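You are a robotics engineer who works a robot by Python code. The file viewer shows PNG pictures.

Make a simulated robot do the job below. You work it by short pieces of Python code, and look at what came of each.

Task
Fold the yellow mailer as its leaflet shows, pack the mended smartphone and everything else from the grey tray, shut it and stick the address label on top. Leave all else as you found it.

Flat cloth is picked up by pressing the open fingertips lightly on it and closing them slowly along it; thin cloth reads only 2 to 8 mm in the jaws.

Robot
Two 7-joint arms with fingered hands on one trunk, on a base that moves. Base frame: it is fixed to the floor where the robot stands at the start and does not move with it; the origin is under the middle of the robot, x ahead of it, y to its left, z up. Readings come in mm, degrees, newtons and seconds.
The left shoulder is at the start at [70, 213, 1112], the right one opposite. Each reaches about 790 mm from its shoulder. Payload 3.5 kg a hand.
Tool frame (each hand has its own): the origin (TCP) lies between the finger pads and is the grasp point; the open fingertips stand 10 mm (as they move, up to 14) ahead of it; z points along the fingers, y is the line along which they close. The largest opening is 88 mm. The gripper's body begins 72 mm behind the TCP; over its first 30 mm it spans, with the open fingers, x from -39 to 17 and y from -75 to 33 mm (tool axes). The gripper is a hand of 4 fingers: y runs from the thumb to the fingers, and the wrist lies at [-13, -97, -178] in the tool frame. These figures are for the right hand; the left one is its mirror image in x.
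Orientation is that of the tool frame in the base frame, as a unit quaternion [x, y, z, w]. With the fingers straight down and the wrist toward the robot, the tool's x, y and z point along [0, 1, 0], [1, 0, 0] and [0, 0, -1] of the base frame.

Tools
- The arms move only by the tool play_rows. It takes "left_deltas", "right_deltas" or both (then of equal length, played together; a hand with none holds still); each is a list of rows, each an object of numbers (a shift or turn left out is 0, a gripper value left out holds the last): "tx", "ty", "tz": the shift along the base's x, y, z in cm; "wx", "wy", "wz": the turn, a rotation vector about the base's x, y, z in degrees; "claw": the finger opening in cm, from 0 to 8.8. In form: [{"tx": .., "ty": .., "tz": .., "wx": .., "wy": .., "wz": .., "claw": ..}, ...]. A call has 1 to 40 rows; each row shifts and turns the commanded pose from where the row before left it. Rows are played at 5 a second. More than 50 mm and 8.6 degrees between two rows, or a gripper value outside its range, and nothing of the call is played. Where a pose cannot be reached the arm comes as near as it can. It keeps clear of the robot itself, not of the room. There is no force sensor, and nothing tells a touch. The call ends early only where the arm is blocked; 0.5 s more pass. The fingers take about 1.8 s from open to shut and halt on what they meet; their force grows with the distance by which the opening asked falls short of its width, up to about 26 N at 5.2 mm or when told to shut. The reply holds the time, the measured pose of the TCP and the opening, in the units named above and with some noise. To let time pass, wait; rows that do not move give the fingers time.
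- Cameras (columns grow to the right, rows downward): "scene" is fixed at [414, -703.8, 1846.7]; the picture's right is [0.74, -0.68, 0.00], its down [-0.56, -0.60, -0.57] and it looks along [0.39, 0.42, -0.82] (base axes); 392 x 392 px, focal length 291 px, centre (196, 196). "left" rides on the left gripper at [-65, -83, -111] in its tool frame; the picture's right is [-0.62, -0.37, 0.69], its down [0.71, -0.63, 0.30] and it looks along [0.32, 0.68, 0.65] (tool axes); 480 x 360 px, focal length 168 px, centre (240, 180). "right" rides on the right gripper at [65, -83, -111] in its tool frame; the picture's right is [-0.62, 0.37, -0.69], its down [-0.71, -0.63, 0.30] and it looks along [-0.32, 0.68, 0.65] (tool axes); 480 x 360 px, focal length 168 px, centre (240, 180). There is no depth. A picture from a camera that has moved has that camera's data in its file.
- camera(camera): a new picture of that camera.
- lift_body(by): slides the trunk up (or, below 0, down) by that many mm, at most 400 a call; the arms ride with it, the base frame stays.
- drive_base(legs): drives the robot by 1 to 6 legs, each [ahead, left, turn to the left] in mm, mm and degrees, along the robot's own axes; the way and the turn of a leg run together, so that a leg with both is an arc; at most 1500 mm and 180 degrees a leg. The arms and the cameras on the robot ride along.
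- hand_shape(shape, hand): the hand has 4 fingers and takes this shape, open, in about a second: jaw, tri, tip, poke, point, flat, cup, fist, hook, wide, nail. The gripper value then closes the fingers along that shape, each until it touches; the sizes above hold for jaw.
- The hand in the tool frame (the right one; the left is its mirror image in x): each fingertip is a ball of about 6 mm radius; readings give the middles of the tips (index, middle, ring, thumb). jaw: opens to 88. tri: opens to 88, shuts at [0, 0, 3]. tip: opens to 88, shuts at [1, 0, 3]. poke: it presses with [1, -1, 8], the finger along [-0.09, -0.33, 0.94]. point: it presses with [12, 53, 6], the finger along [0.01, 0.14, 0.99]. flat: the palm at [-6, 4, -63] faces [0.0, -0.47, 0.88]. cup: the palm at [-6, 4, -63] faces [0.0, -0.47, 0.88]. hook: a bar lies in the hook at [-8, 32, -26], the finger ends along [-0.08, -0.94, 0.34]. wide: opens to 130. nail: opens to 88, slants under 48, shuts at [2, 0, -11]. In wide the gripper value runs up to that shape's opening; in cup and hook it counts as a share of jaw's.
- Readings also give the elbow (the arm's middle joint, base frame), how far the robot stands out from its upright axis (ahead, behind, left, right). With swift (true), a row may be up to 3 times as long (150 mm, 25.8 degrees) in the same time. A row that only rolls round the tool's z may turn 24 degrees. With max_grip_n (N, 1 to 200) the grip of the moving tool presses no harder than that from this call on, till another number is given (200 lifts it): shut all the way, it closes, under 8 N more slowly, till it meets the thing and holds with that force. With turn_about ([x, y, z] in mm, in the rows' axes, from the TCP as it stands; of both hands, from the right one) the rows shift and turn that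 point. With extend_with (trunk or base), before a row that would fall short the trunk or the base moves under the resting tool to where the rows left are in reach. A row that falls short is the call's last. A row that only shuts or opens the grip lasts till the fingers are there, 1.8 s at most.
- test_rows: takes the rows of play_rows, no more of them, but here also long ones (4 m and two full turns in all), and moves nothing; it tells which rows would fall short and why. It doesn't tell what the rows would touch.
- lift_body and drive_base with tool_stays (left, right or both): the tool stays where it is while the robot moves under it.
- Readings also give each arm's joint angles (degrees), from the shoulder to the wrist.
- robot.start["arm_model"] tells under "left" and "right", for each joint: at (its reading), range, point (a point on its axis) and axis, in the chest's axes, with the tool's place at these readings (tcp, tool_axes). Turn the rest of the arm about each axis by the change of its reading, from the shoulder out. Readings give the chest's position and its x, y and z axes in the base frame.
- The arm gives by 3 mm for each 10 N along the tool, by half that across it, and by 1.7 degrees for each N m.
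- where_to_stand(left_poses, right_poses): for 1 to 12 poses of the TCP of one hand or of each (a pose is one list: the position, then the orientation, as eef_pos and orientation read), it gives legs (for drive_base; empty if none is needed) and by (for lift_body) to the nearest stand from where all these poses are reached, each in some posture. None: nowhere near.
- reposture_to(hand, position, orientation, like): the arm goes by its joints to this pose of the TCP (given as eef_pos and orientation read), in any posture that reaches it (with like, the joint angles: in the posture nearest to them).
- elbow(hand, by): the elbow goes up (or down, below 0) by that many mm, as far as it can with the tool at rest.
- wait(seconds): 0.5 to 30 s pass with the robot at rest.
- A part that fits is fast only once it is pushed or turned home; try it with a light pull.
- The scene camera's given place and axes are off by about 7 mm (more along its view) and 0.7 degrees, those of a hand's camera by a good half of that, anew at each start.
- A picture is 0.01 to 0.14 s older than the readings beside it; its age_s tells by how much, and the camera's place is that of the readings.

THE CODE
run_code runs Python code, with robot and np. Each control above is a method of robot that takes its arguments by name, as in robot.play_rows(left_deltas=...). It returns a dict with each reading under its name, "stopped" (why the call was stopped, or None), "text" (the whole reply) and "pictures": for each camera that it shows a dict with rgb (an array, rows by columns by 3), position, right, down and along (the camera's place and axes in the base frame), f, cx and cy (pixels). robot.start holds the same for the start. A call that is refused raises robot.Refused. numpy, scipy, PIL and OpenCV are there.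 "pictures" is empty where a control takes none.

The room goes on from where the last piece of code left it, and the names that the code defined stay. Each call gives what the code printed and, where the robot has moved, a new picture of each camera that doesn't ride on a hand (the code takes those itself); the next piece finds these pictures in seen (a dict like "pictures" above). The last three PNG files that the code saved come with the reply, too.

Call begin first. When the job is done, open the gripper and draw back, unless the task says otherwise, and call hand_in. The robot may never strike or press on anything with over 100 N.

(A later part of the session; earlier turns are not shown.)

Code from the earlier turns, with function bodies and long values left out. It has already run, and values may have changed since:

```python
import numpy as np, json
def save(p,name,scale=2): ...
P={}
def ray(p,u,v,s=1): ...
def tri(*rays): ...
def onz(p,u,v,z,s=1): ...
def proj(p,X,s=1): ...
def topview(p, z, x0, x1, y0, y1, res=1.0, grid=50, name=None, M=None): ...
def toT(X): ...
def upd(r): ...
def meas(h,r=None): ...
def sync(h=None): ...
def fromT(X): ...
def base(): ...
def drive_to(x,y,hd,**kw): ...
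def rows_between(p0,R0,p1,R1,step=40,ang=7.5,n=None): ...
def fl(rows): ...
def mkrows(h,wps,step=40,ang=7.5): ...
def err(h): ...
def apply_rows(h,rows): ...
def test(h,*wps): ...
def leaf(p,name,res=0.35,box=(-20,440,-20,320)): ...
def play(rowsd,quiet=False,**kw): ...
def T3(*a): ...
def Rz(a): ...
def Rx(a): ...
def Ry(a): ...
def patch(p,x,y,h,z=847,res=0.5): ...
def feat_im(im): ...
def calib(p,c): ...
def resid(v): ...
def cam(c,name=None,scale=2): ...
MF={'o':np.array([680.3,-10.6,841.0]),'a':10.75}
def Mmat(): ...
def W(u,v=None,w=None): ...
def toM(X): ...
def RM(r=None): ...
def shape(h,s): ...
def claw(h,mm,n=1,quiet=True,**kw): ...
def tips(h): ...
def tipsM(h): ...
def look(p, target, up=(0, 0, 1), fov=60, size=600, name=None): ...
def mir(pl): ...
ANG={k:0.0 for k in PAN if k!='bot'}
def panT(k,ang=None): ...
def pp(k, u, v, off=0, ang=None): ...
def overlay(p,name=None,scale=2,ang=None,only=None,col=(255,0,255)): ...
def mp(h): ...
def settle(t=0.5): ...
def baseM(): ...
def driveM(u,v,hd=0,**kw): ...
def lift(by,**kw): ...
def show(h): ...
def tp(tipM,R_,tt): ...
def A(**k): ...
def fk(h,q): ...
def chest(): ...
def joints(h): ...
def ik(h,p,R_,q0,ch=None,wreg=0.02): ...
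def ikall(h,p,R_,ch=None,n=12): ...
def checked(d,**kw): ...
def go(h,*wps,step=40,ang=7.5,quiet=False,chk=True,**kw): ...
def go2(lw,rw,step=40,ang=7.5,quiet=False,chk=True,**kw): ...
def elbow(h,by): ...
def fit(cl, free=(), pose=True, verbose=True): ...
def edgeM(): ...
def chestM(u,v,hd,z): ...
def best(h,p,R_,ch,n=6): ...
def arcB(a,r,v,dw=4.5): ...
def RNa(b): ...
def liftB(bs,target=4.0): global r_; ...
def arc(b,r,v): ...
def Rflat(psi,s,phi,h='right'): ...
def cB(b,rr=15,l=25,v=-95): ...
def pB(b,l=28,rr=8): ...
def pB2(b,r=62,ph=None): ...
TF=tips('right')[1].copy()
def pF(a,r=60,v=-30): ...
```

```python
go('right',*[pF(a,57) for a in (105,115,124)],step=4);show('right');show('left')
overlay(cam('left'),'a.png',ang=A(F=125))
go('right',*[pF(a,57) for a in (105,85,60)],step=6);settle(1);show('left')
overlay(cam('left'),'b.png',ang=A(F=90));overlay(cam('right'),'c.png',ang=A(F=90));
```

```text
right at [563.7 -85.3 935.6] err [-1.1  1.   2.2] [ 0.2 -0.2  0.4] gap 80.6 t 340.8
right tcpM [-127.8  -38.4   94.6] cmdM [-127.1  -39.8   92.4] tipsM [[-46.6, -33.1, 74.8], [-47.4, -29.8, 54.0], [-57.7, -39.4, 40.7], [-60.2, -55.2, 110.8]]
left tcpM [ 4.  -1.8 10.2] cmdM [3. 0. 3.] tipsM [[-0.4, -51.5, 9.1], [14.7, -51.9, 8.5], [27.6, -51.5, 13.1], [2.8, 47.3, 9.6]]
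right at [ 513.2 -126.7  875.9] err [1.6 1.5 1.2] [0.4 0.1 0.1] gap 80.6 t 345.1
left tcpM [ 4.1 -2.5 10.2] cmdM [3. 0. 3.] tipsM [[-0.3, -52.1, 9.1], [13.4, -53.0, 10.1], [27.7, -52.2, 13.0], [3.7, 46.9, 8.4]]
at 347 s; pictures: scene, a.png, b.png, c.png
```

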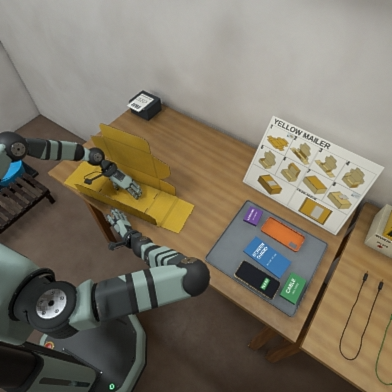

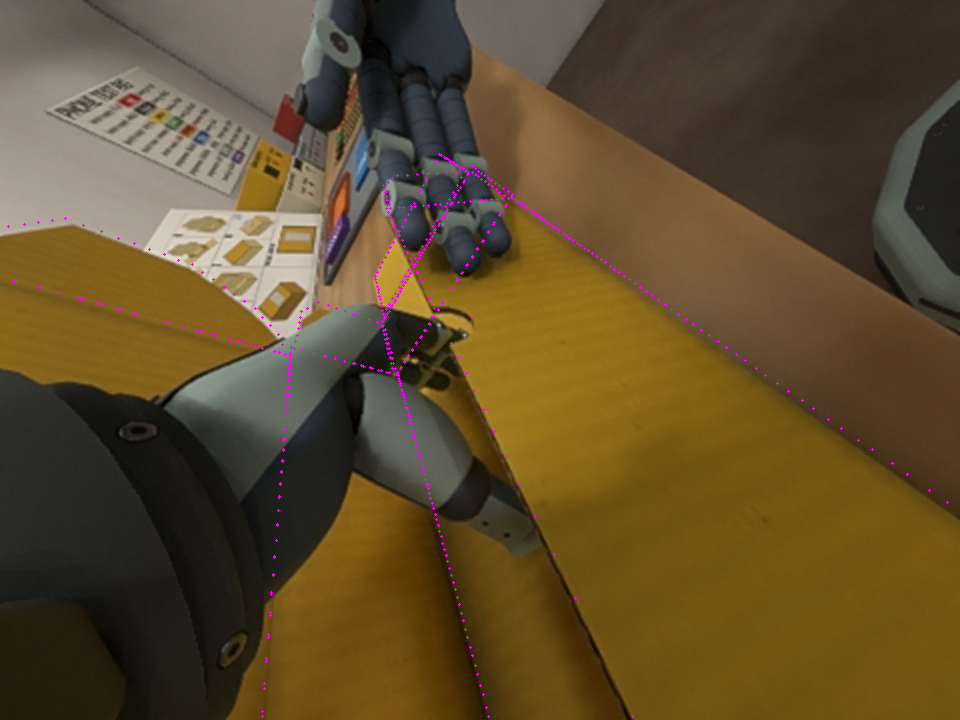

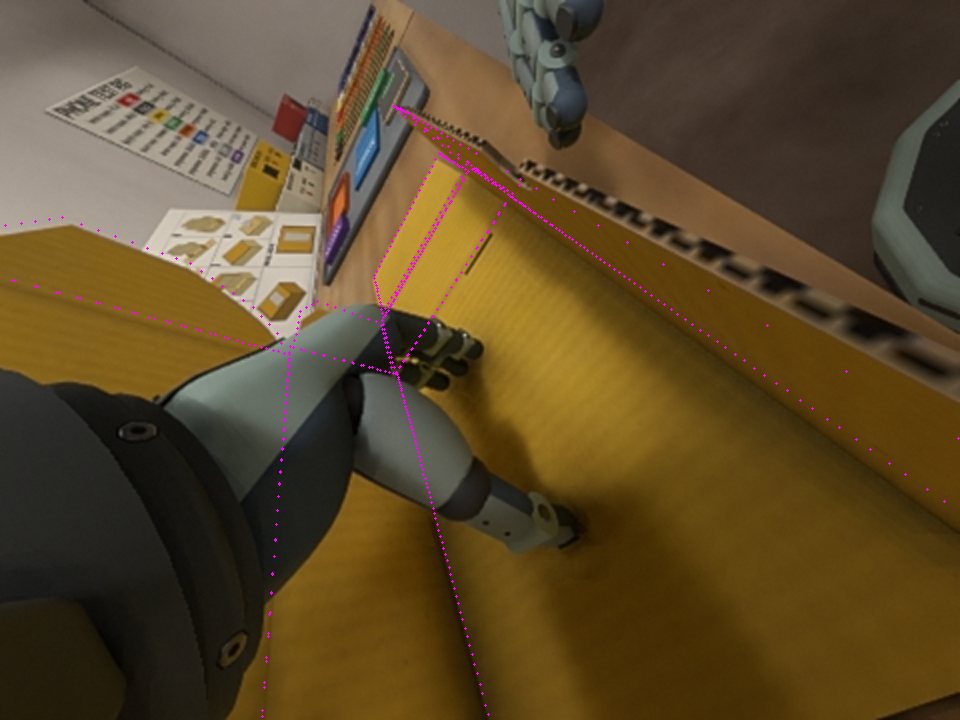

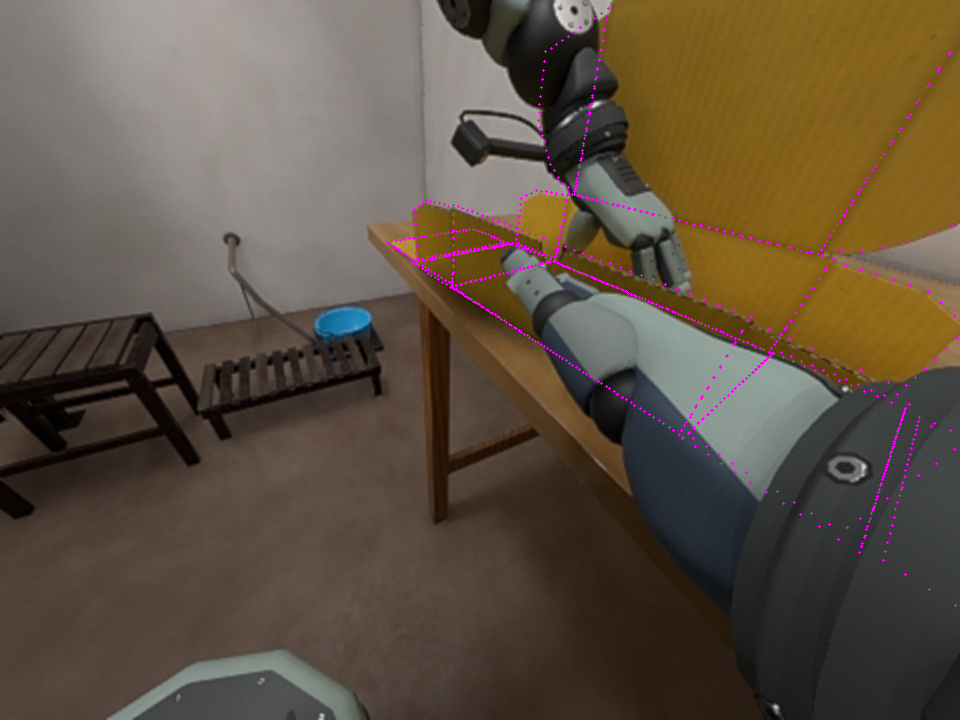

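```python
go('right',*[pF(a,57) for a in (85,105,120,128)],step=6,quiet=True)
go('right',*[pF(a,57) for a in (105,85,65)],step=8,quiet=True)
go('right',tp((-150,-150,60),Rflat(65,22,140),TF),tp((-140,-260,130),RM(Rz(60)),TF),step=25)
go('left',(W(0,0,30),None),(W(-20,20,130),None),step=20)
overlay(cam('left'),'a.png',ang=A(F=90))
go('left',(W(-150,40,140),None),step=30)
lift(-70);driveM(-440,0,0);settle(1);sync()
shape('right','point');settle();print(tips('right'));show('left');show('right')
overlay(cam('left'),'b.png',ang=A(F=90));overlay(cam('right'),'c.png',ang=A(F=90));
```

```text
right at [ 610.9 -377.2  959.1] err [0.4 2.7 1.3] [0. 0. 0.] gap 80.6 t 360.1
left at [641.3   9.3 969.1] err [-1.7  1.1 -1.9] [ 0.  -0.1  0.4] gap 85.6 t 362.3
left at [512.6 -20.5 978. ] err [-2.  -0.2 -3. ] [-0.1 -0.1  0.3] gap 85.6 t 363.8
chest [156.5, -224.2, 1116.4] None
base [ 264.2 -164.2   20.7] None
baseM (array([-435.8,   -3.4]), np.float64(-0.54851743708182))
[[ 12.5  53.2  -0.2]
 [ -8.   -6.8 -48. ]
 [-20.8  -8.  -52. ]
 [ 14.7  26.5 -22.7]]
left tcpM [-29.   50.8  66.7] cmdM [-29.   50.9  66.7] tipsM [[-34.1, 1.2, 65.6], [-20.1, 0.5, 65.3], [-6.2, 0.6, 69.9], [-28.2, 101.2, 64.2]]
right tcpM [ -68.4 -315.9   46.8] cmdM [ -68.4 -315.9   46.8] tipsM [[-52.1, -263.8, 47.1], [-65.0, -325.9, 94.8], [-54.5, -333.5, 98.8], [-67.6, -285.7, 69.6]]
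at 376 s; pictures: scene, a.png, b.png, c.png
```

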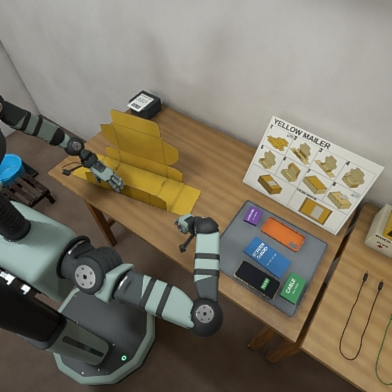

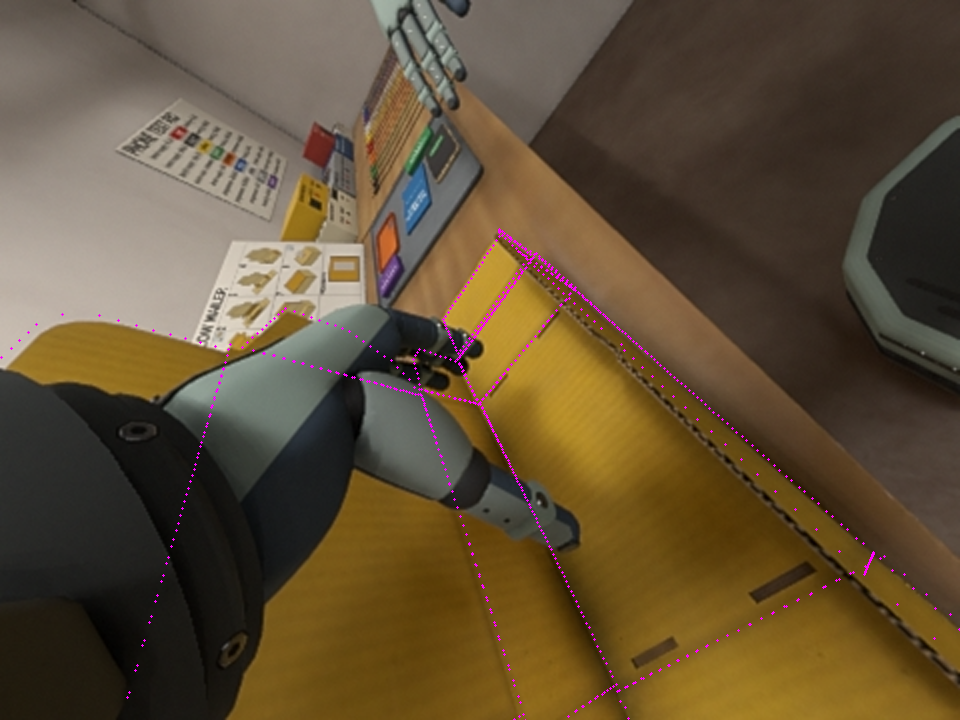

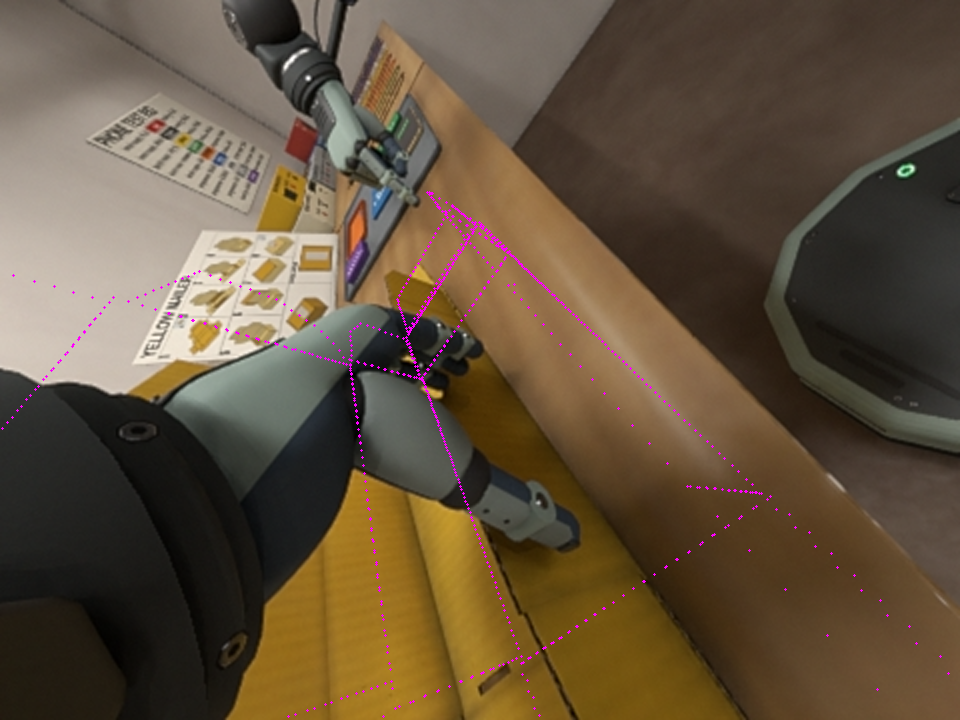

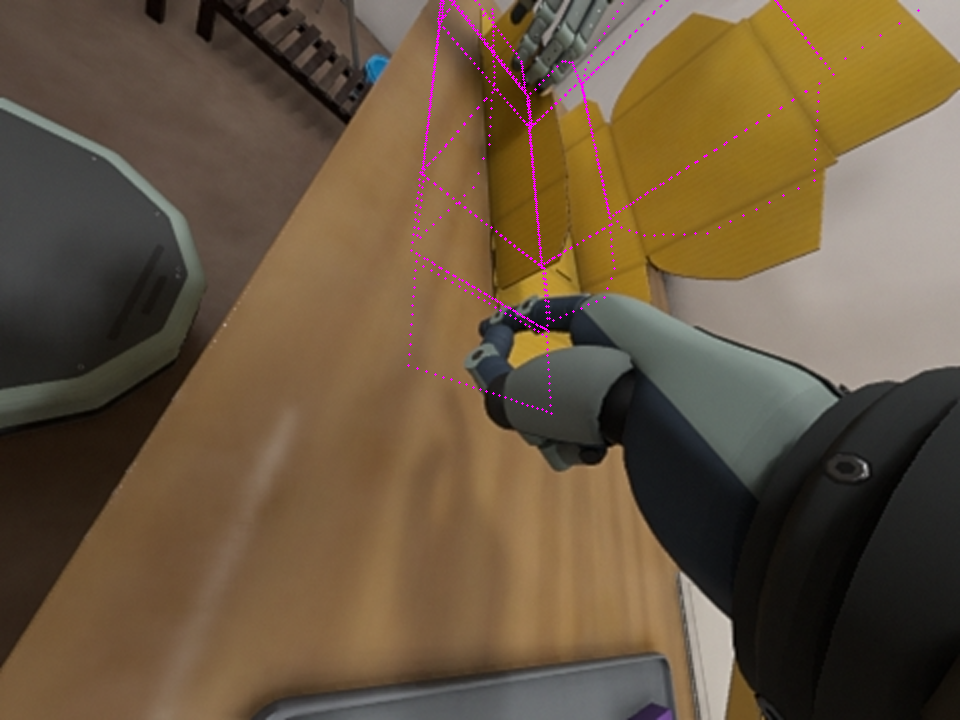

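```python
go2([(W(-45,50,70),None),(W(-20,40,150),None),(W(40,30,150),None)],[(W(-20,-310,110),None)],step=25)
cam('left','a.png');cam('right','b.png');
```

```text
left at [692.6  38.1 991.4] err [-2.7 -1.2  0.4] [0. 0. 0.] gap 85.6 t 378.9
right at [ 762.1 -301.1  951.2] err [-0.5 -1.8  0.2] [0. 0. 0.] gap 0.0 t 378.9
at 379 s; pictures: scene, a.png, b.png
```

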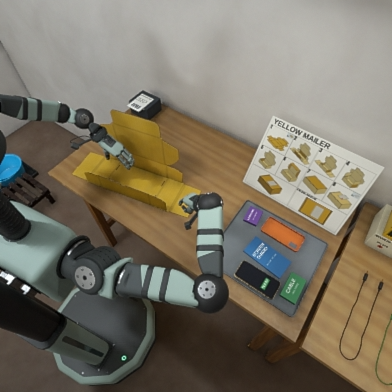

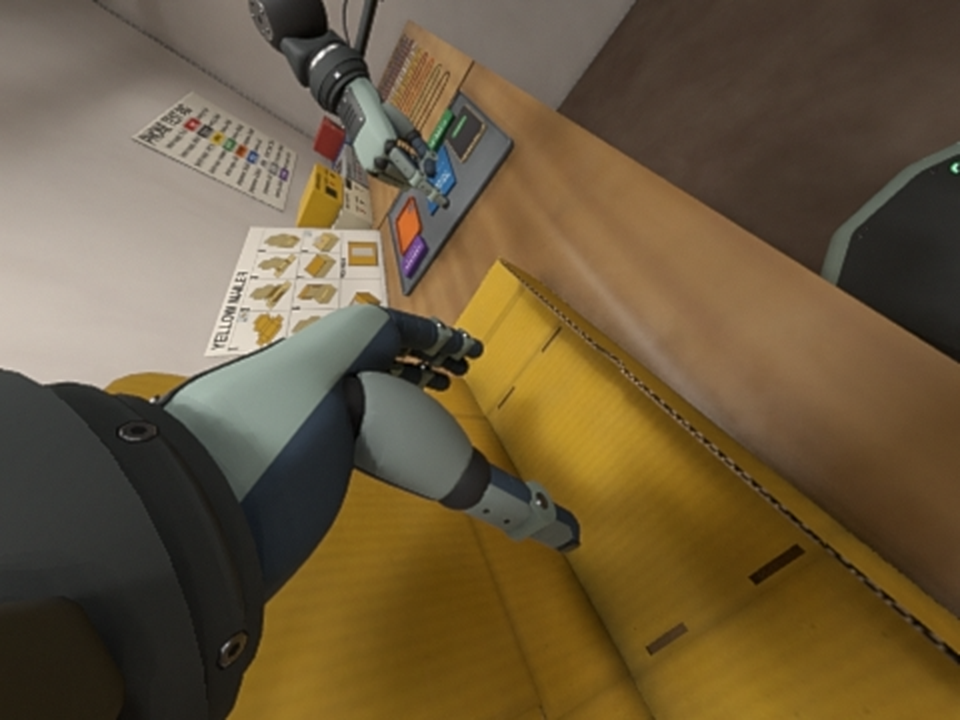

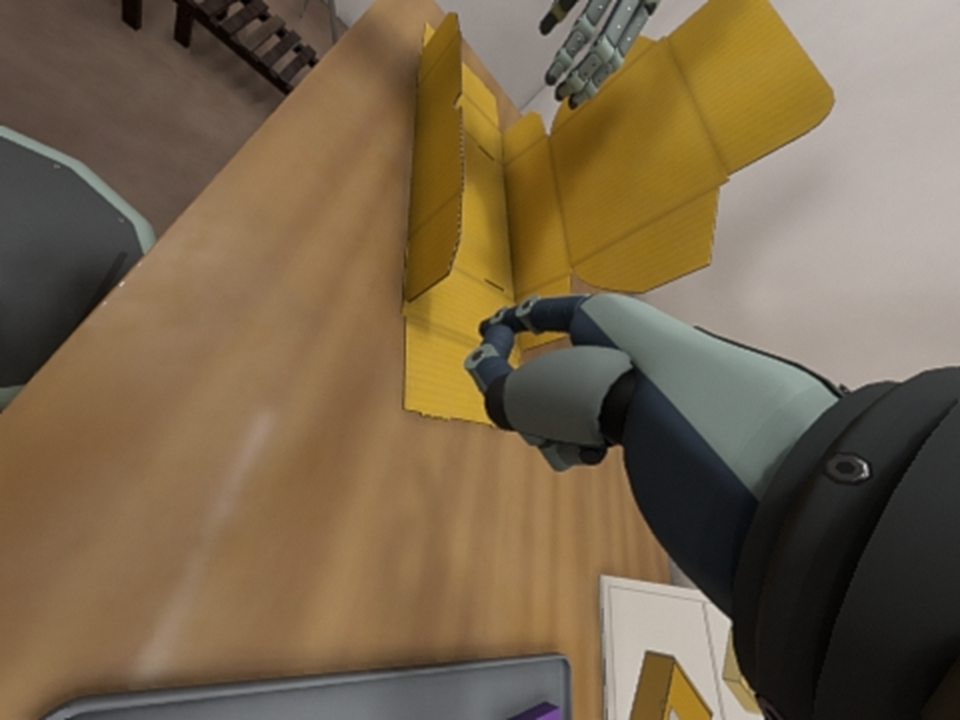

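```python
p=P['left'];q=P['right'];ANG['F']=92;MF['o'][:2]=W(75,0,0)[:2]
fit([(p,777,564,2,'bot',-40,112.5),(p,667,638,2,'bot',40.5,112.5),(p,551,339,2,'bot',-40,-112.5),(p,506,398,2,'bot',40.5,-112.5),(p,501,259,2,'IR',-70.5,-278),
(q,403,408,2,'IR',-70.5,-278),(q,494,285,2,'bot',40.5,-112.5),(q,486,153,2,'bot',40.5,112.5),(q,455,103,2,'F',-143,0),(q,457,14,2,'eFL',-135,188),(q,729,180,2,'lid',302.5,-108),(q,710,264,2,'wR',273,-175),(q,572,268,2,'lid',156,-109)],['F','B','lid'])
overlay(p,'a.png');overlay(q,'b.png');print(baseM(),edgeM());show('left');show('right')
```

```text
MF {'o': array([732.6,  25.4, 841. ]), 'a': np.float64(23.951412771944966)} {'F': 92.6, 'B': 80.9, 'lid': 10.6} res px [-0.3  0.5 -0.3  0.4  0.5 -0.1  0.3 -0.6 -0.4 -2.3  0.1 -0.1  0.  -0.3  0.5  0.   0.9  1.8 -2.6 -1.1  0.1 -0.4  1.3 -0.4  1.4 -0.2]
(array([-505.1,   16.9]), np.float64(-3.251412771944967)) [[-109.0, 362.0], [-169.0, 68.0], [-229.0, -226.0]]
left tcpM [-31.4  27.8 150.4] cmdM [-28.4  27.8 150. ] tipsM [[-38.8, -21.5, 149.3], [-24.9, -22.9, 149.0], [-11.3, -23.5, 153.0], [-28.2, 78.1, 147.9]]
right tcpM [-105.6 -310.4  110.2] cmdM [-104.4 -309.   110. ] tipsM [[-86.9, -259.1, 110.5], [-102.6, -320.6, 158.2], [-92.6, -328.6, 162.2], [-103.4, -280.2, 133.0]]
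at 379 s; pictures: a.png, b.png
```

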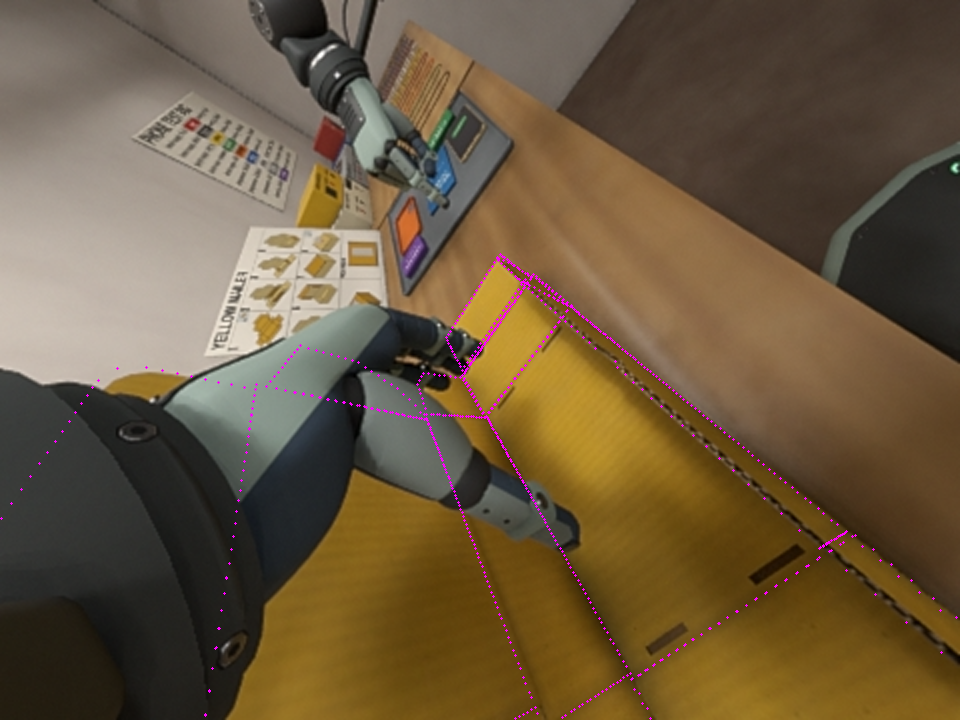

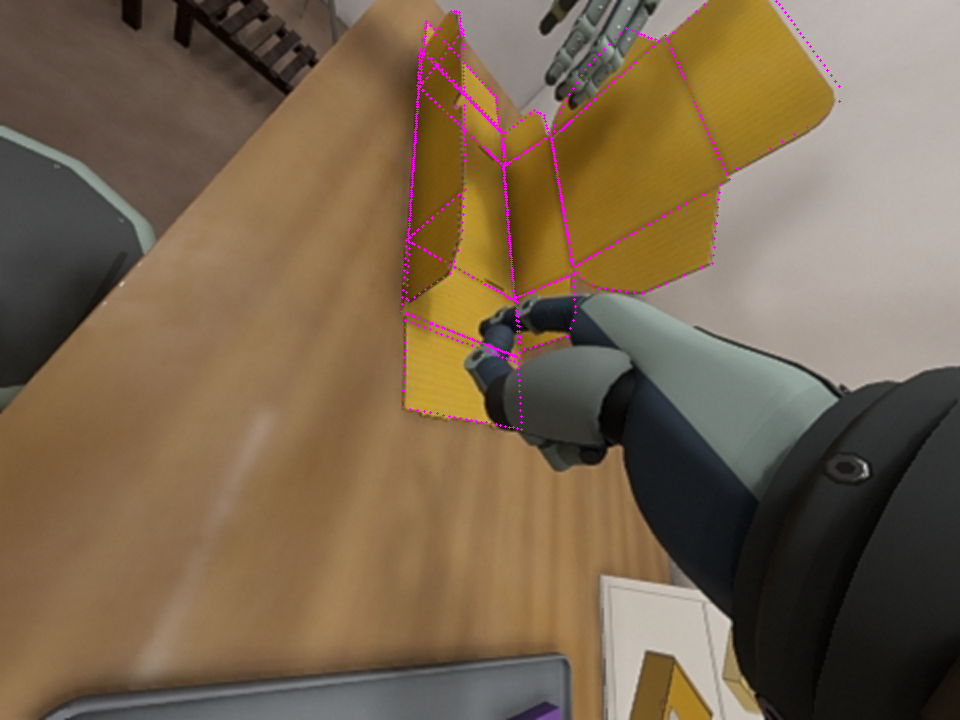

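```python
go('right',(W(-60,-360,130),None),step=30,quiet=True)
RHp=Ry(12)*Rz(-93)
go('left',(W(-40,0,120),RM(RHp)),(W(-50,0,40),None),(W(-55,0,15),None),step=15);show('left')
go('left',(W(-65,0,15),None),step=4,quiet=True)
old=dict(o=MF['o'].copy(),a=MF['a'])
MF['o'][:2]=fromT([662,-132,0])[:2];MF['a']=12.4
go('left',(W(-65,0,15),RM(RHp)),step=5,ang=1.2);show('left')
go('left',(W(-50,0,18),None),(W(-25,10,140),RM(Rz(-85))),step=15)
overlay(cam('left'),'a.png');overlay(cam('right'),'b.png');
```

```text
left at [682.4   3.7 856.9] err [0.1 0.6 0.9] [ 0.1 -0.2  0.1] gap 85.6 t 382.5
left tcpM [-54.7   0.5  15.9] cmdM [-55.   0.  15.] tipsM [[-62.2, -48.8, 15.8], [-48.9, -50.1, 11.7], [-34.7, -50.8, 11.8], [-52.2, 50.8, 13.7]]
left at [612.7  -2.  857.7] err [ 1.3 -1.3  1.7] [-0.   0.  -0.2] gap 84.4 t 386.6
left tcpM [-64.   -1.5  16.7] cmdM [-65.   0.  15.] tipsM [[-71.7, -43.9, 15.4], [-58.6, -52.1, 12.4], [-44.4, -52.9, 12.5], [-61.3, 48.8, 14.5]]
left at [648.1  17.7 983.8] err [-0.2  0.1  2.8] [-0.1 -0.1 -0.2] gap 85.4 t 389.3
at 389 s; pictures: scene, a.png, b.png
```

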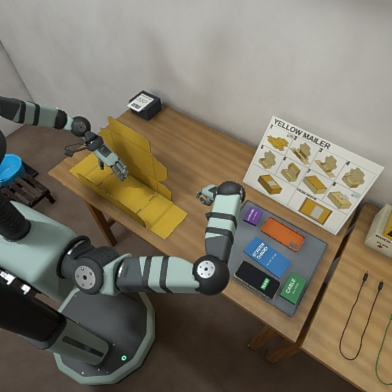

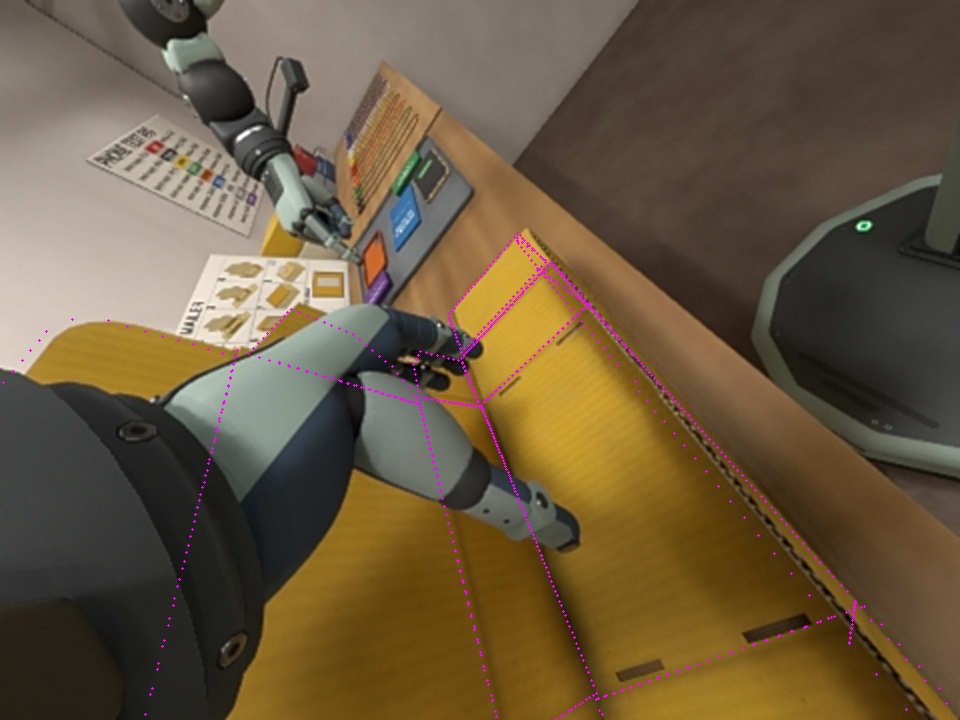

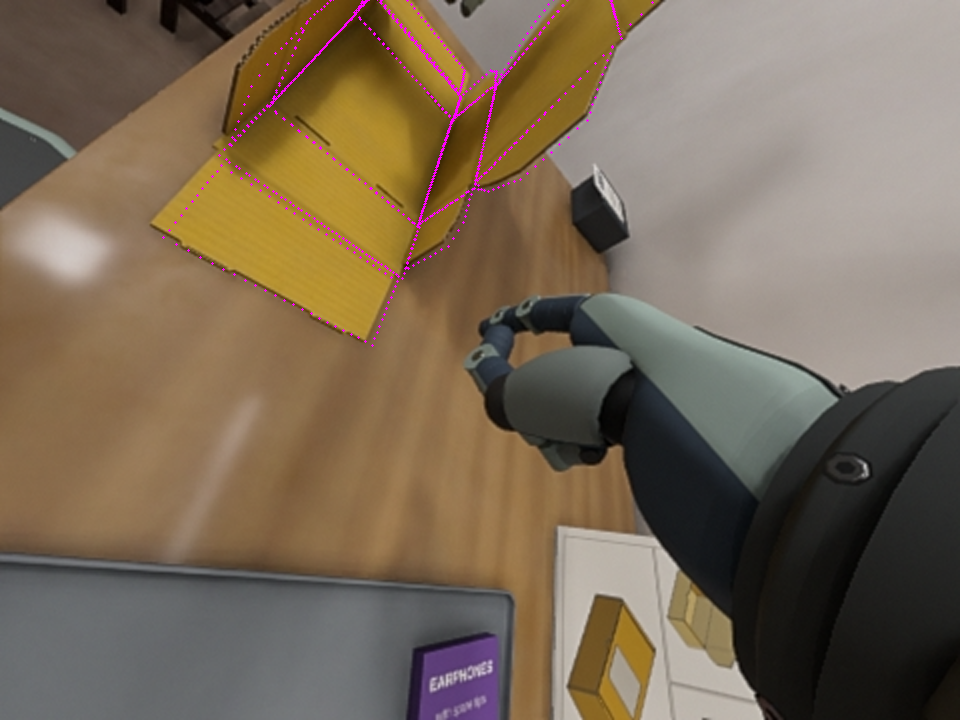

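```python
p=P['left'];q=P['right']
fit([(p,777,629,2,'bot',-40,112.5),(p,640,670,2,'bot',40.5,112.5),(p,569,334,2,'bot',-40,-112.5),(p,510,385,2,'bot',40.5,-112.5),(p,524,229,2,'IR',-70.5,-278),
(q,151,224,2,'IR',-70.5,-278),(q,365,341,2,'IR',71,-278),(q,390,195,2,'bot',40.5,-112.5),(q,312,130,2,'bot',-40,-112.5),(q,236,66,2,'eFR',-135,-188),(q,627,37,2,'lid',302.5,-108),(q,586,117,2,'wR',273,-175),(q,477,186,2,'lid',156,-109),(q,444,240,2,'eBR',136,-188),(p,662,396,2,'F',-143,0)],['F','B','lid'])
overlay(p,'a.png');overlay(q,'b.png');print(baseM(),edgeM());show('left');show('right')
```

```text
MF {'o': array([672.9,  17. , 841. ]), 'a': np.float64(10.774150148527019)} {'F': 87.9, 'B': 78.5, 'lid': 12.2} res px [-0.5  2.1 -0.   2.6 -0.1  1.2 -0.3  1.8  0.5  0.5 -0.2 -1.3 -0.8 -1.5 -1.  -0.2 -0.1  0.2  0.3 -0.1 -3.   1.2 -0.3  0.6 -0.7 -2.5  0.3  1.3 -4.4
 -6.7]
(array([-435.5, -101.6]), np.float64(9.92584985147298)) [[-128.0, 324.0], [-120.0, 25.0], [-111.0, -275.0]]
left tcpM [-24.2   5.3 142.8] cmdM [-24.    5.2 140. ] tipsM [[-23.4, -44.0, 140.9], [-9.6, -43.5, 139.9], [4.2, -42.0, 143.0], [-29.6, 55.4, 141.1]]
right tcpM [  82.3 -367.6  131.4] cmdM [  83.8 -367.1  130. ] tipsM [[88.8, -313.3, 131.7], [87.5, -376.8, 179.4], [99.1, -382.3, 183.4], [77.6, -337.7, 154.2]]
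at 389 s; pictures: a.png, b.png
```

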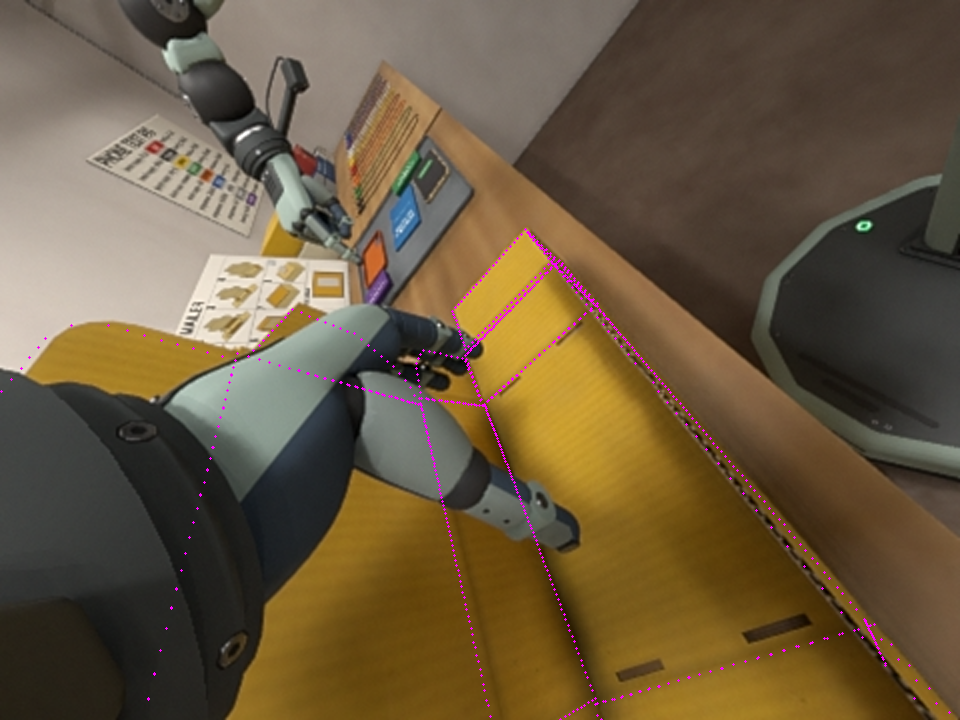

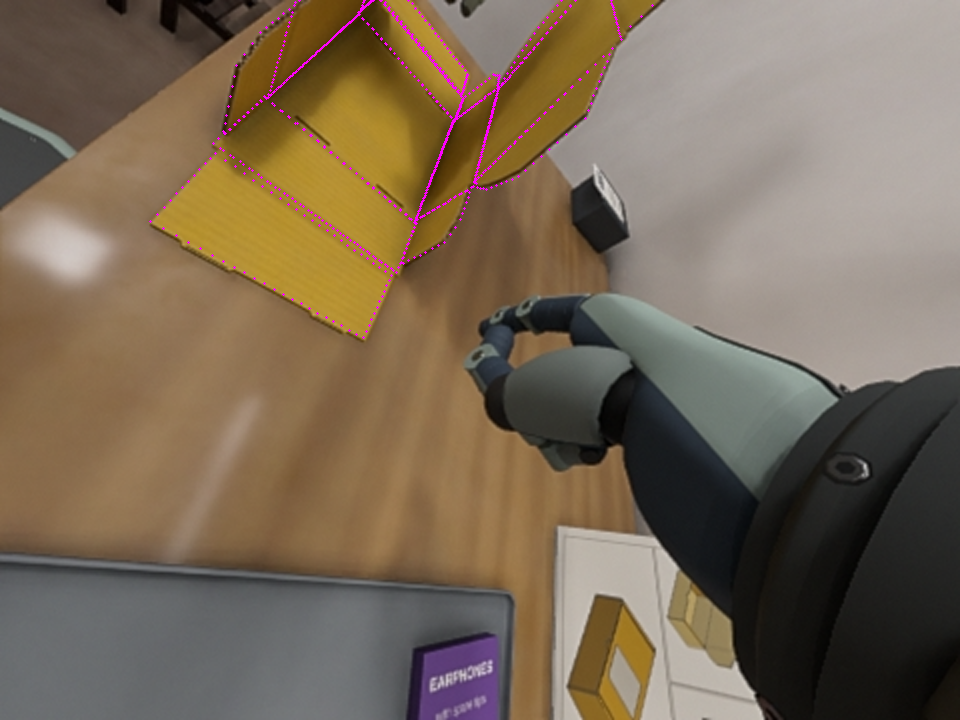

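```python
sync()
shape('right','flat');settle(0.7);TF=tips('right')[1].copy();print(TF)
RH=RM(Rx(-1.5)*Ry(-22)*Rz(-90))
go2([(W(-25,-25,110),RH)],[tp((135,-230,80),Rflat(100,18,85),TF)],step=25)
go2([(W(-12,-30,25),RH)],[tp((125,-95,62),Rflat(105,18,85),TF)],step=15)
go('left',(W(-12,-30,2),RH),step=5);show('left');show('right')
go('right',*[pB2(b) for b in (80,95,110,122)],step=6);show('right')
go('right',*[pB2(b) for b in (130,138,143)],step=4);show('right');show('left')
overlay(cam('right'),'a.png',ang=A(B=137,lid=-25))
settle(3)
go('right',pB2(120),pB2(100),pB2(85),tp((130,-110,70),Rflat(105,18,85),TF),step=7);show('left')
overlay(cam('right'),'b.png',ang=A(B=95,lid=-10));
```

```text
[ -9.5  88.3 -16. ]
left at [653.7 -12.9 948.5] err [ 0.7 -0.7 -2.5] [-0.1  0.2  0.4] gap 85.4 t 395.0
right at [ 801.7 -253.   956. ] err [ 0.4 -1.  -0.4] [-0.2  0.1  0. ] gap 0.0 t 395.0
left at [667.  -14.7 864.3] err [ 0.3  0.  -1.7] [-0.1  0.2  0.4] gap 85.4 t 397.2
right at [ 773.5 -122.4  941.6] err [0.9 1.9 1.3] [-0.   0.2 -0.1] gap 0.0 t 397.2
left at [667.8 -17.8 849.9] err [ 1.1 -3.1  6.9] [-0.3 -0.3  0.5] gap 80.5 t 398.7
left tcpM [-11.5 -33.2   8.9] cmdM [-12. -30.   2.] tipsM [[-14.6, -83.0, 7.4], [-1.7, -83.3, 11.1], [10.1, -83.0, 19.2], [-10.5, 18.9, 7.9]]
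right tcpM [  70.2 -154.9  101.3] cmdM [  71.6 -157.4   99.3] tipsM [[121.3, -95.7, 85.5], [123.7, -92.7, 63.9], [123.5, -105.8, 49.1], [129.1, -122.0, 120.8]]
right at [ 711.3 -150.   900. ] err [2.  2.1 2.1] [ 0.2 -0.2 -0.7] gap 0.0 t 402.8
right tcpM [   6.5 -171.2   59. ] cmdM [   4.1 -172.9   56.9] tipsM [[46.6, -97.0, 79.8], [55.0, -92.7, 61.4], [64.0, -103.9, 47.0], [34.7, -130.8, 109.1]]
right at [ 694.6 -151.6  889.8] err [3.5 3.9 4.7] [ 0.7 -0.7 -1. ] gap 0.0 t 405.0
right tcpM [ -10.2 -169.7   48.8] cmdM [ -14.4 -172.9   44.1] tipsM [[27.3, -98.1, 68.0], [37.3, -92.3, 50.9], [49.2, -101.9, 39.1], [17.8, -129.5, 99.2]]
left tcpM [-10.9 -32.6  10.4] cmdM [-12. -30.   2.] tipsM [[-14.6, -79.5, 6.9], [-1.2, -82.7, 12.8], [10.6, -82.4, 20.8], [-10.7, 18.0, 9.2]]
right at [ 780.3 -137.4  947.1] err [-0.   0.7 -1.2] [-0.   0.2  0.4] gap 0.0 t 413.2
left tcpM [-10.5 -33.    9.2] cmdM [-12. -30.   2.] tipsM [[-14.2, -78.8, 6.6], [-0.8, -83.1, 11.7], [10.9, -82.8, 19.7], [-10.2, 17.6, 7.9]]
at 413 s; pictures: scene, a.png, b.png
```

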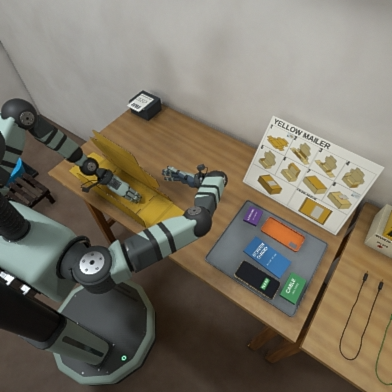

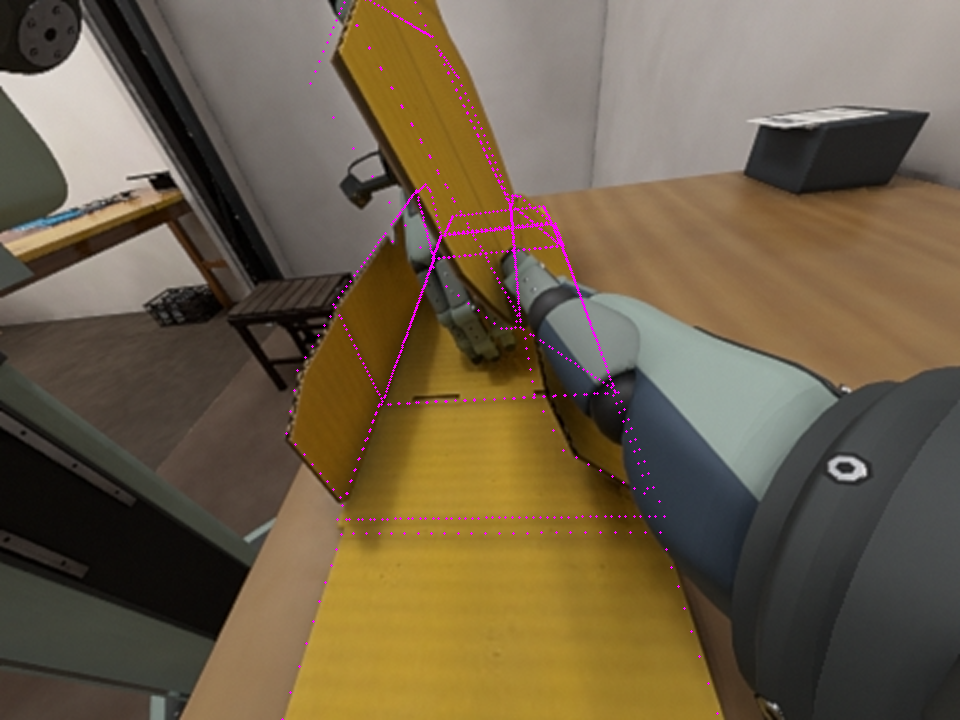

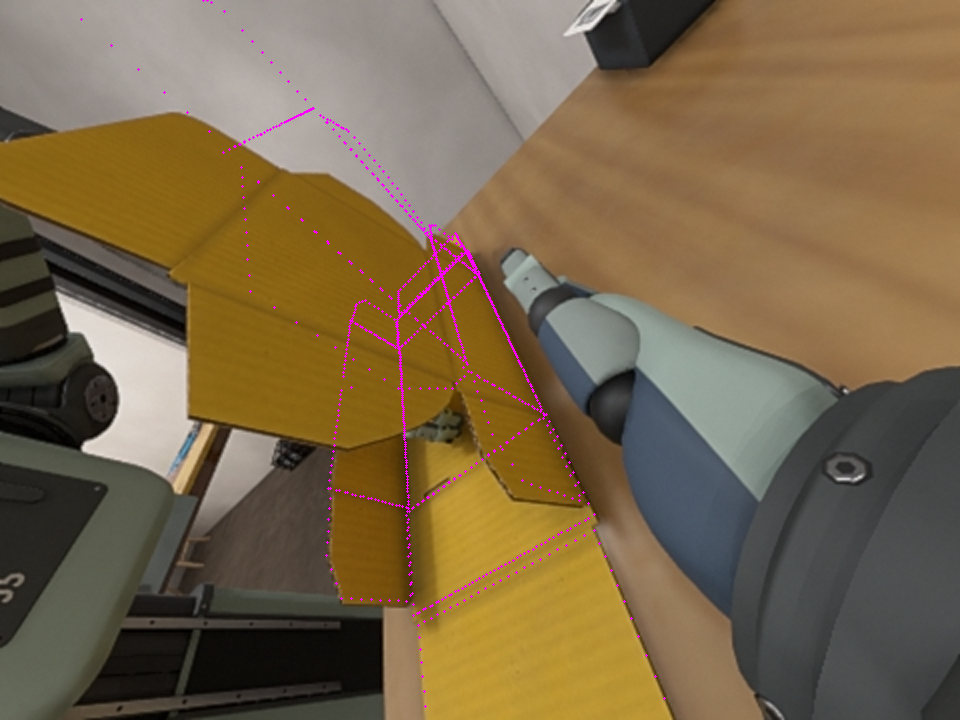

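```python
q=P['right'];ANG.update(B=105,lid=0)
fit([(q,169,273,2,'lid',302.5,-108),(q,189,416,2,'wR',273,-175),(q,456,384,2,'lid',156,-109),(q,514,499,2,'eBR',136,-188),(q,341,602,2,'eFR',-135,-188),(q,410,508,2,'bot',-79,-117),(q,596,524,2,'SR',78,-196)],['F','B','lid'])
overlay(q,'a.png')
settle(10);overlay(cam('right'),'b.png');settle(20);overlay(cam('right'),'c.png');
```

```text
MF {'o': array([680.5,  15.3, 841. ]), 'a': np.float64(9.21962150656795)} {'F': 84.5, 'B': 107.7, 'lid': -5.2} res px [ 0.4  0.9 -2.4 -1.7 -0.6 -1.3 -1.3  1.2 -0.5 -0.8 -0.1  0.6  2.6 -0.9]
at 446 s; pictures: scene, a.png, b.png, c.png
```

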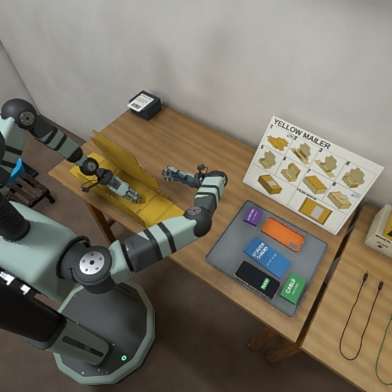

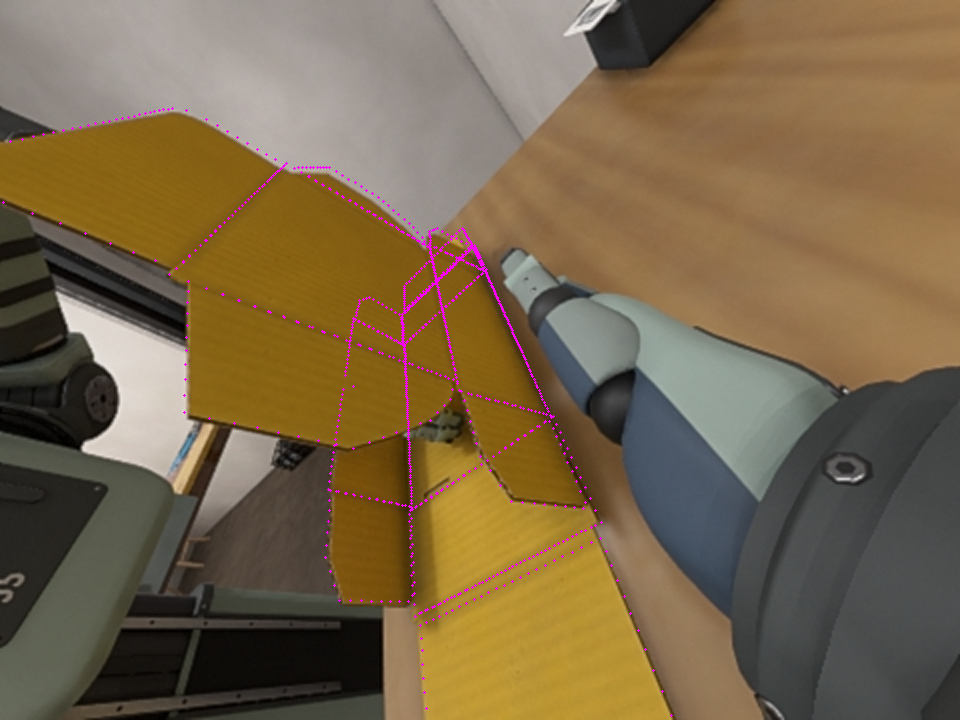

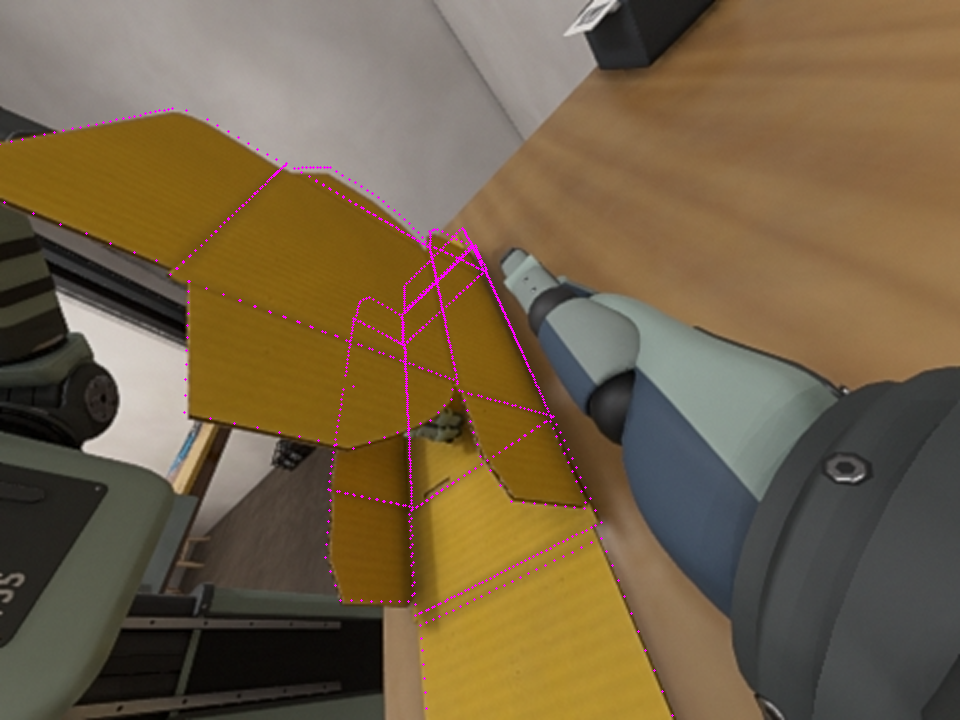

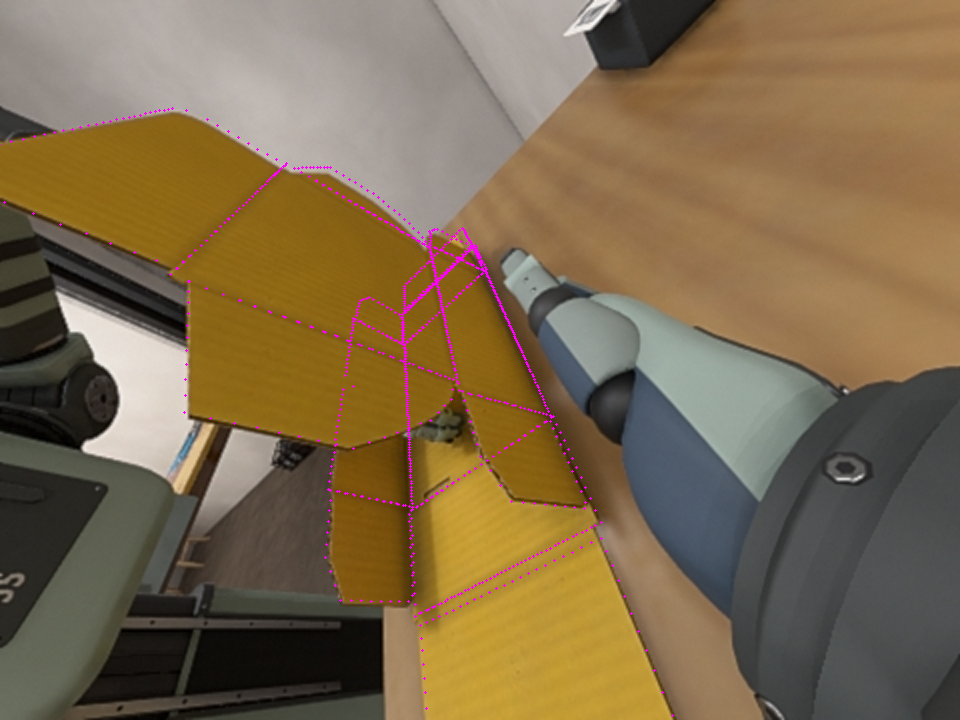

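```python
MF['o'][:2]=[675,16.5];MF['a']=10.5
TFi=tips('right')[0].copy();TF=tips('right')[1].copy()
go('right',tp((130,-240,75),Rflat(100,18,85),TF),tp((10,-235,65),Rflat(70,20,90),TF),step=20)
q=cam('right','a.png');overlay(q,'b.png');
```

```text
right at [ 648.2 -250.8  926.2] err [-0.5  1.7  1.1] [-0.  -0.1 -0.1] gap 0.0 t 451.4
at 451 s; pictures: scene, a.png, b.png
```

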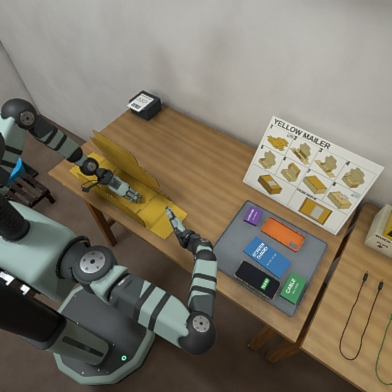

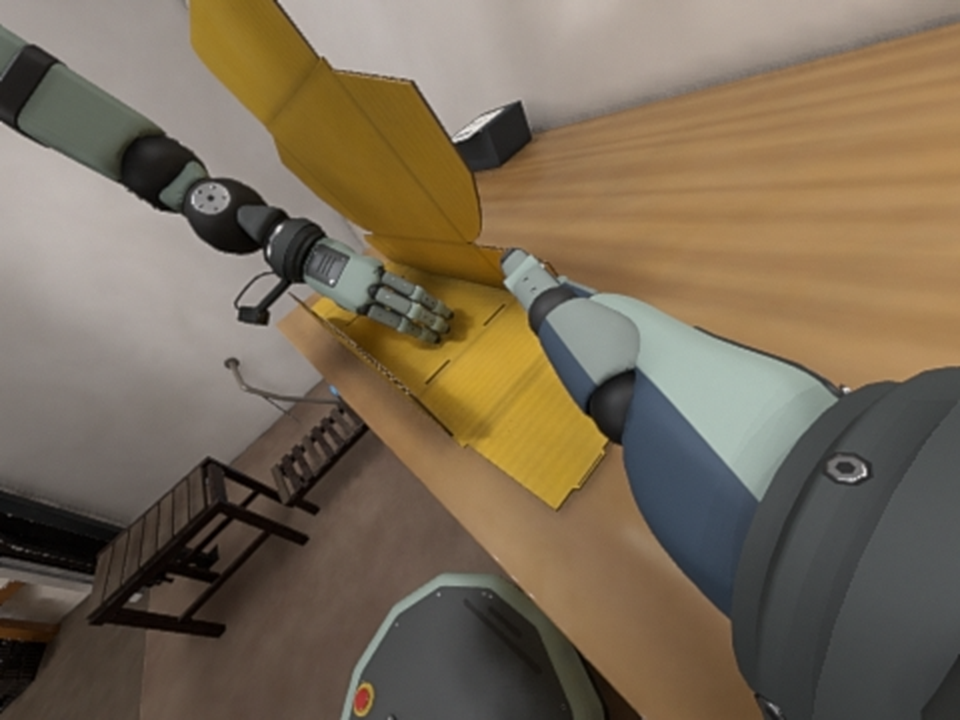

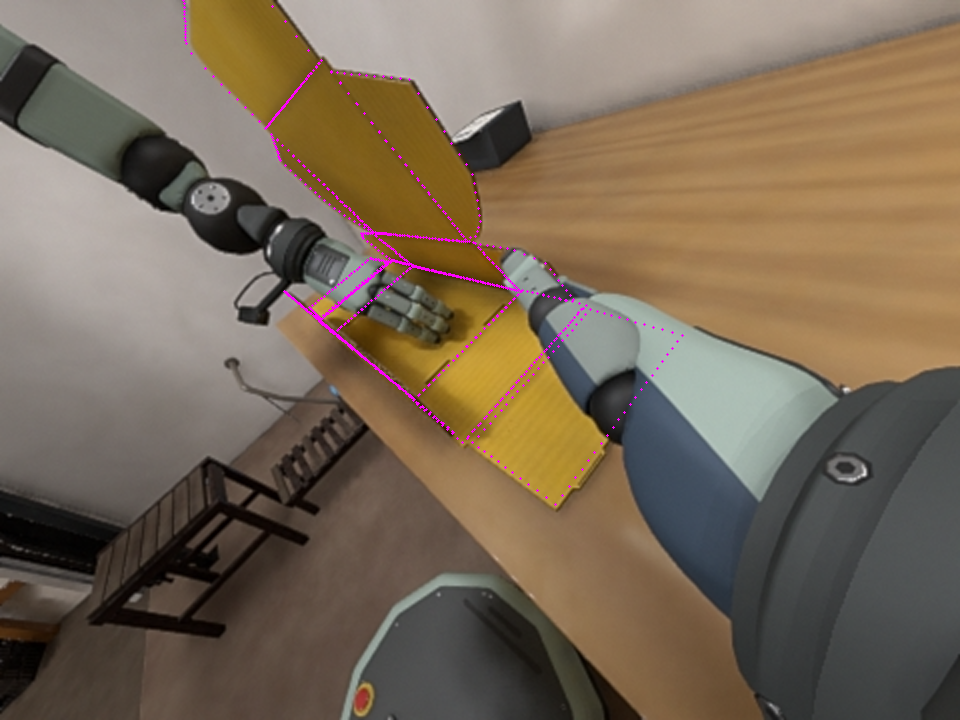

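```python
Rb=Rflat(70,20,90)
go('right',tp((35,-106,52),Rb,TF),step=15)
go('right',tp((79,-106,52),Rb,TF),step=4);show('right')
overlay(cam('right'),'a.png',ang=A(B=80))
go('right',tp((40,-106,52),Rb,TF),step=4,quiet=True)
go('right',tp((10,-235,65),Rb,TF),step=20,quiet=True)
overlay(cam('right'),'b.png',ang=A(B=90));
```

```text
right at [ 650.8 -118.7  914.2] err [1.  2.4 2.1] [-0.1 -0.1  0.1] gap 0.0 t 455.8
right at [ 691.3 -113.9  913.7] err [-1.8 -0.8  1.6] [-0.1  0.   0.2] gap 0.0 t 458.5
right tcpM [  -7.7 -131.2   72.7] cmdM [  -5.8 -130.8   71.1] tipsM [[72.5, -106.2, 72.7], [75.1, -104.7, 52.6], [69.2, -118.6, 38.8], [52.7, -128.1, 108.4]]
at 464 s; pictures: scene, a.png, b.png
```

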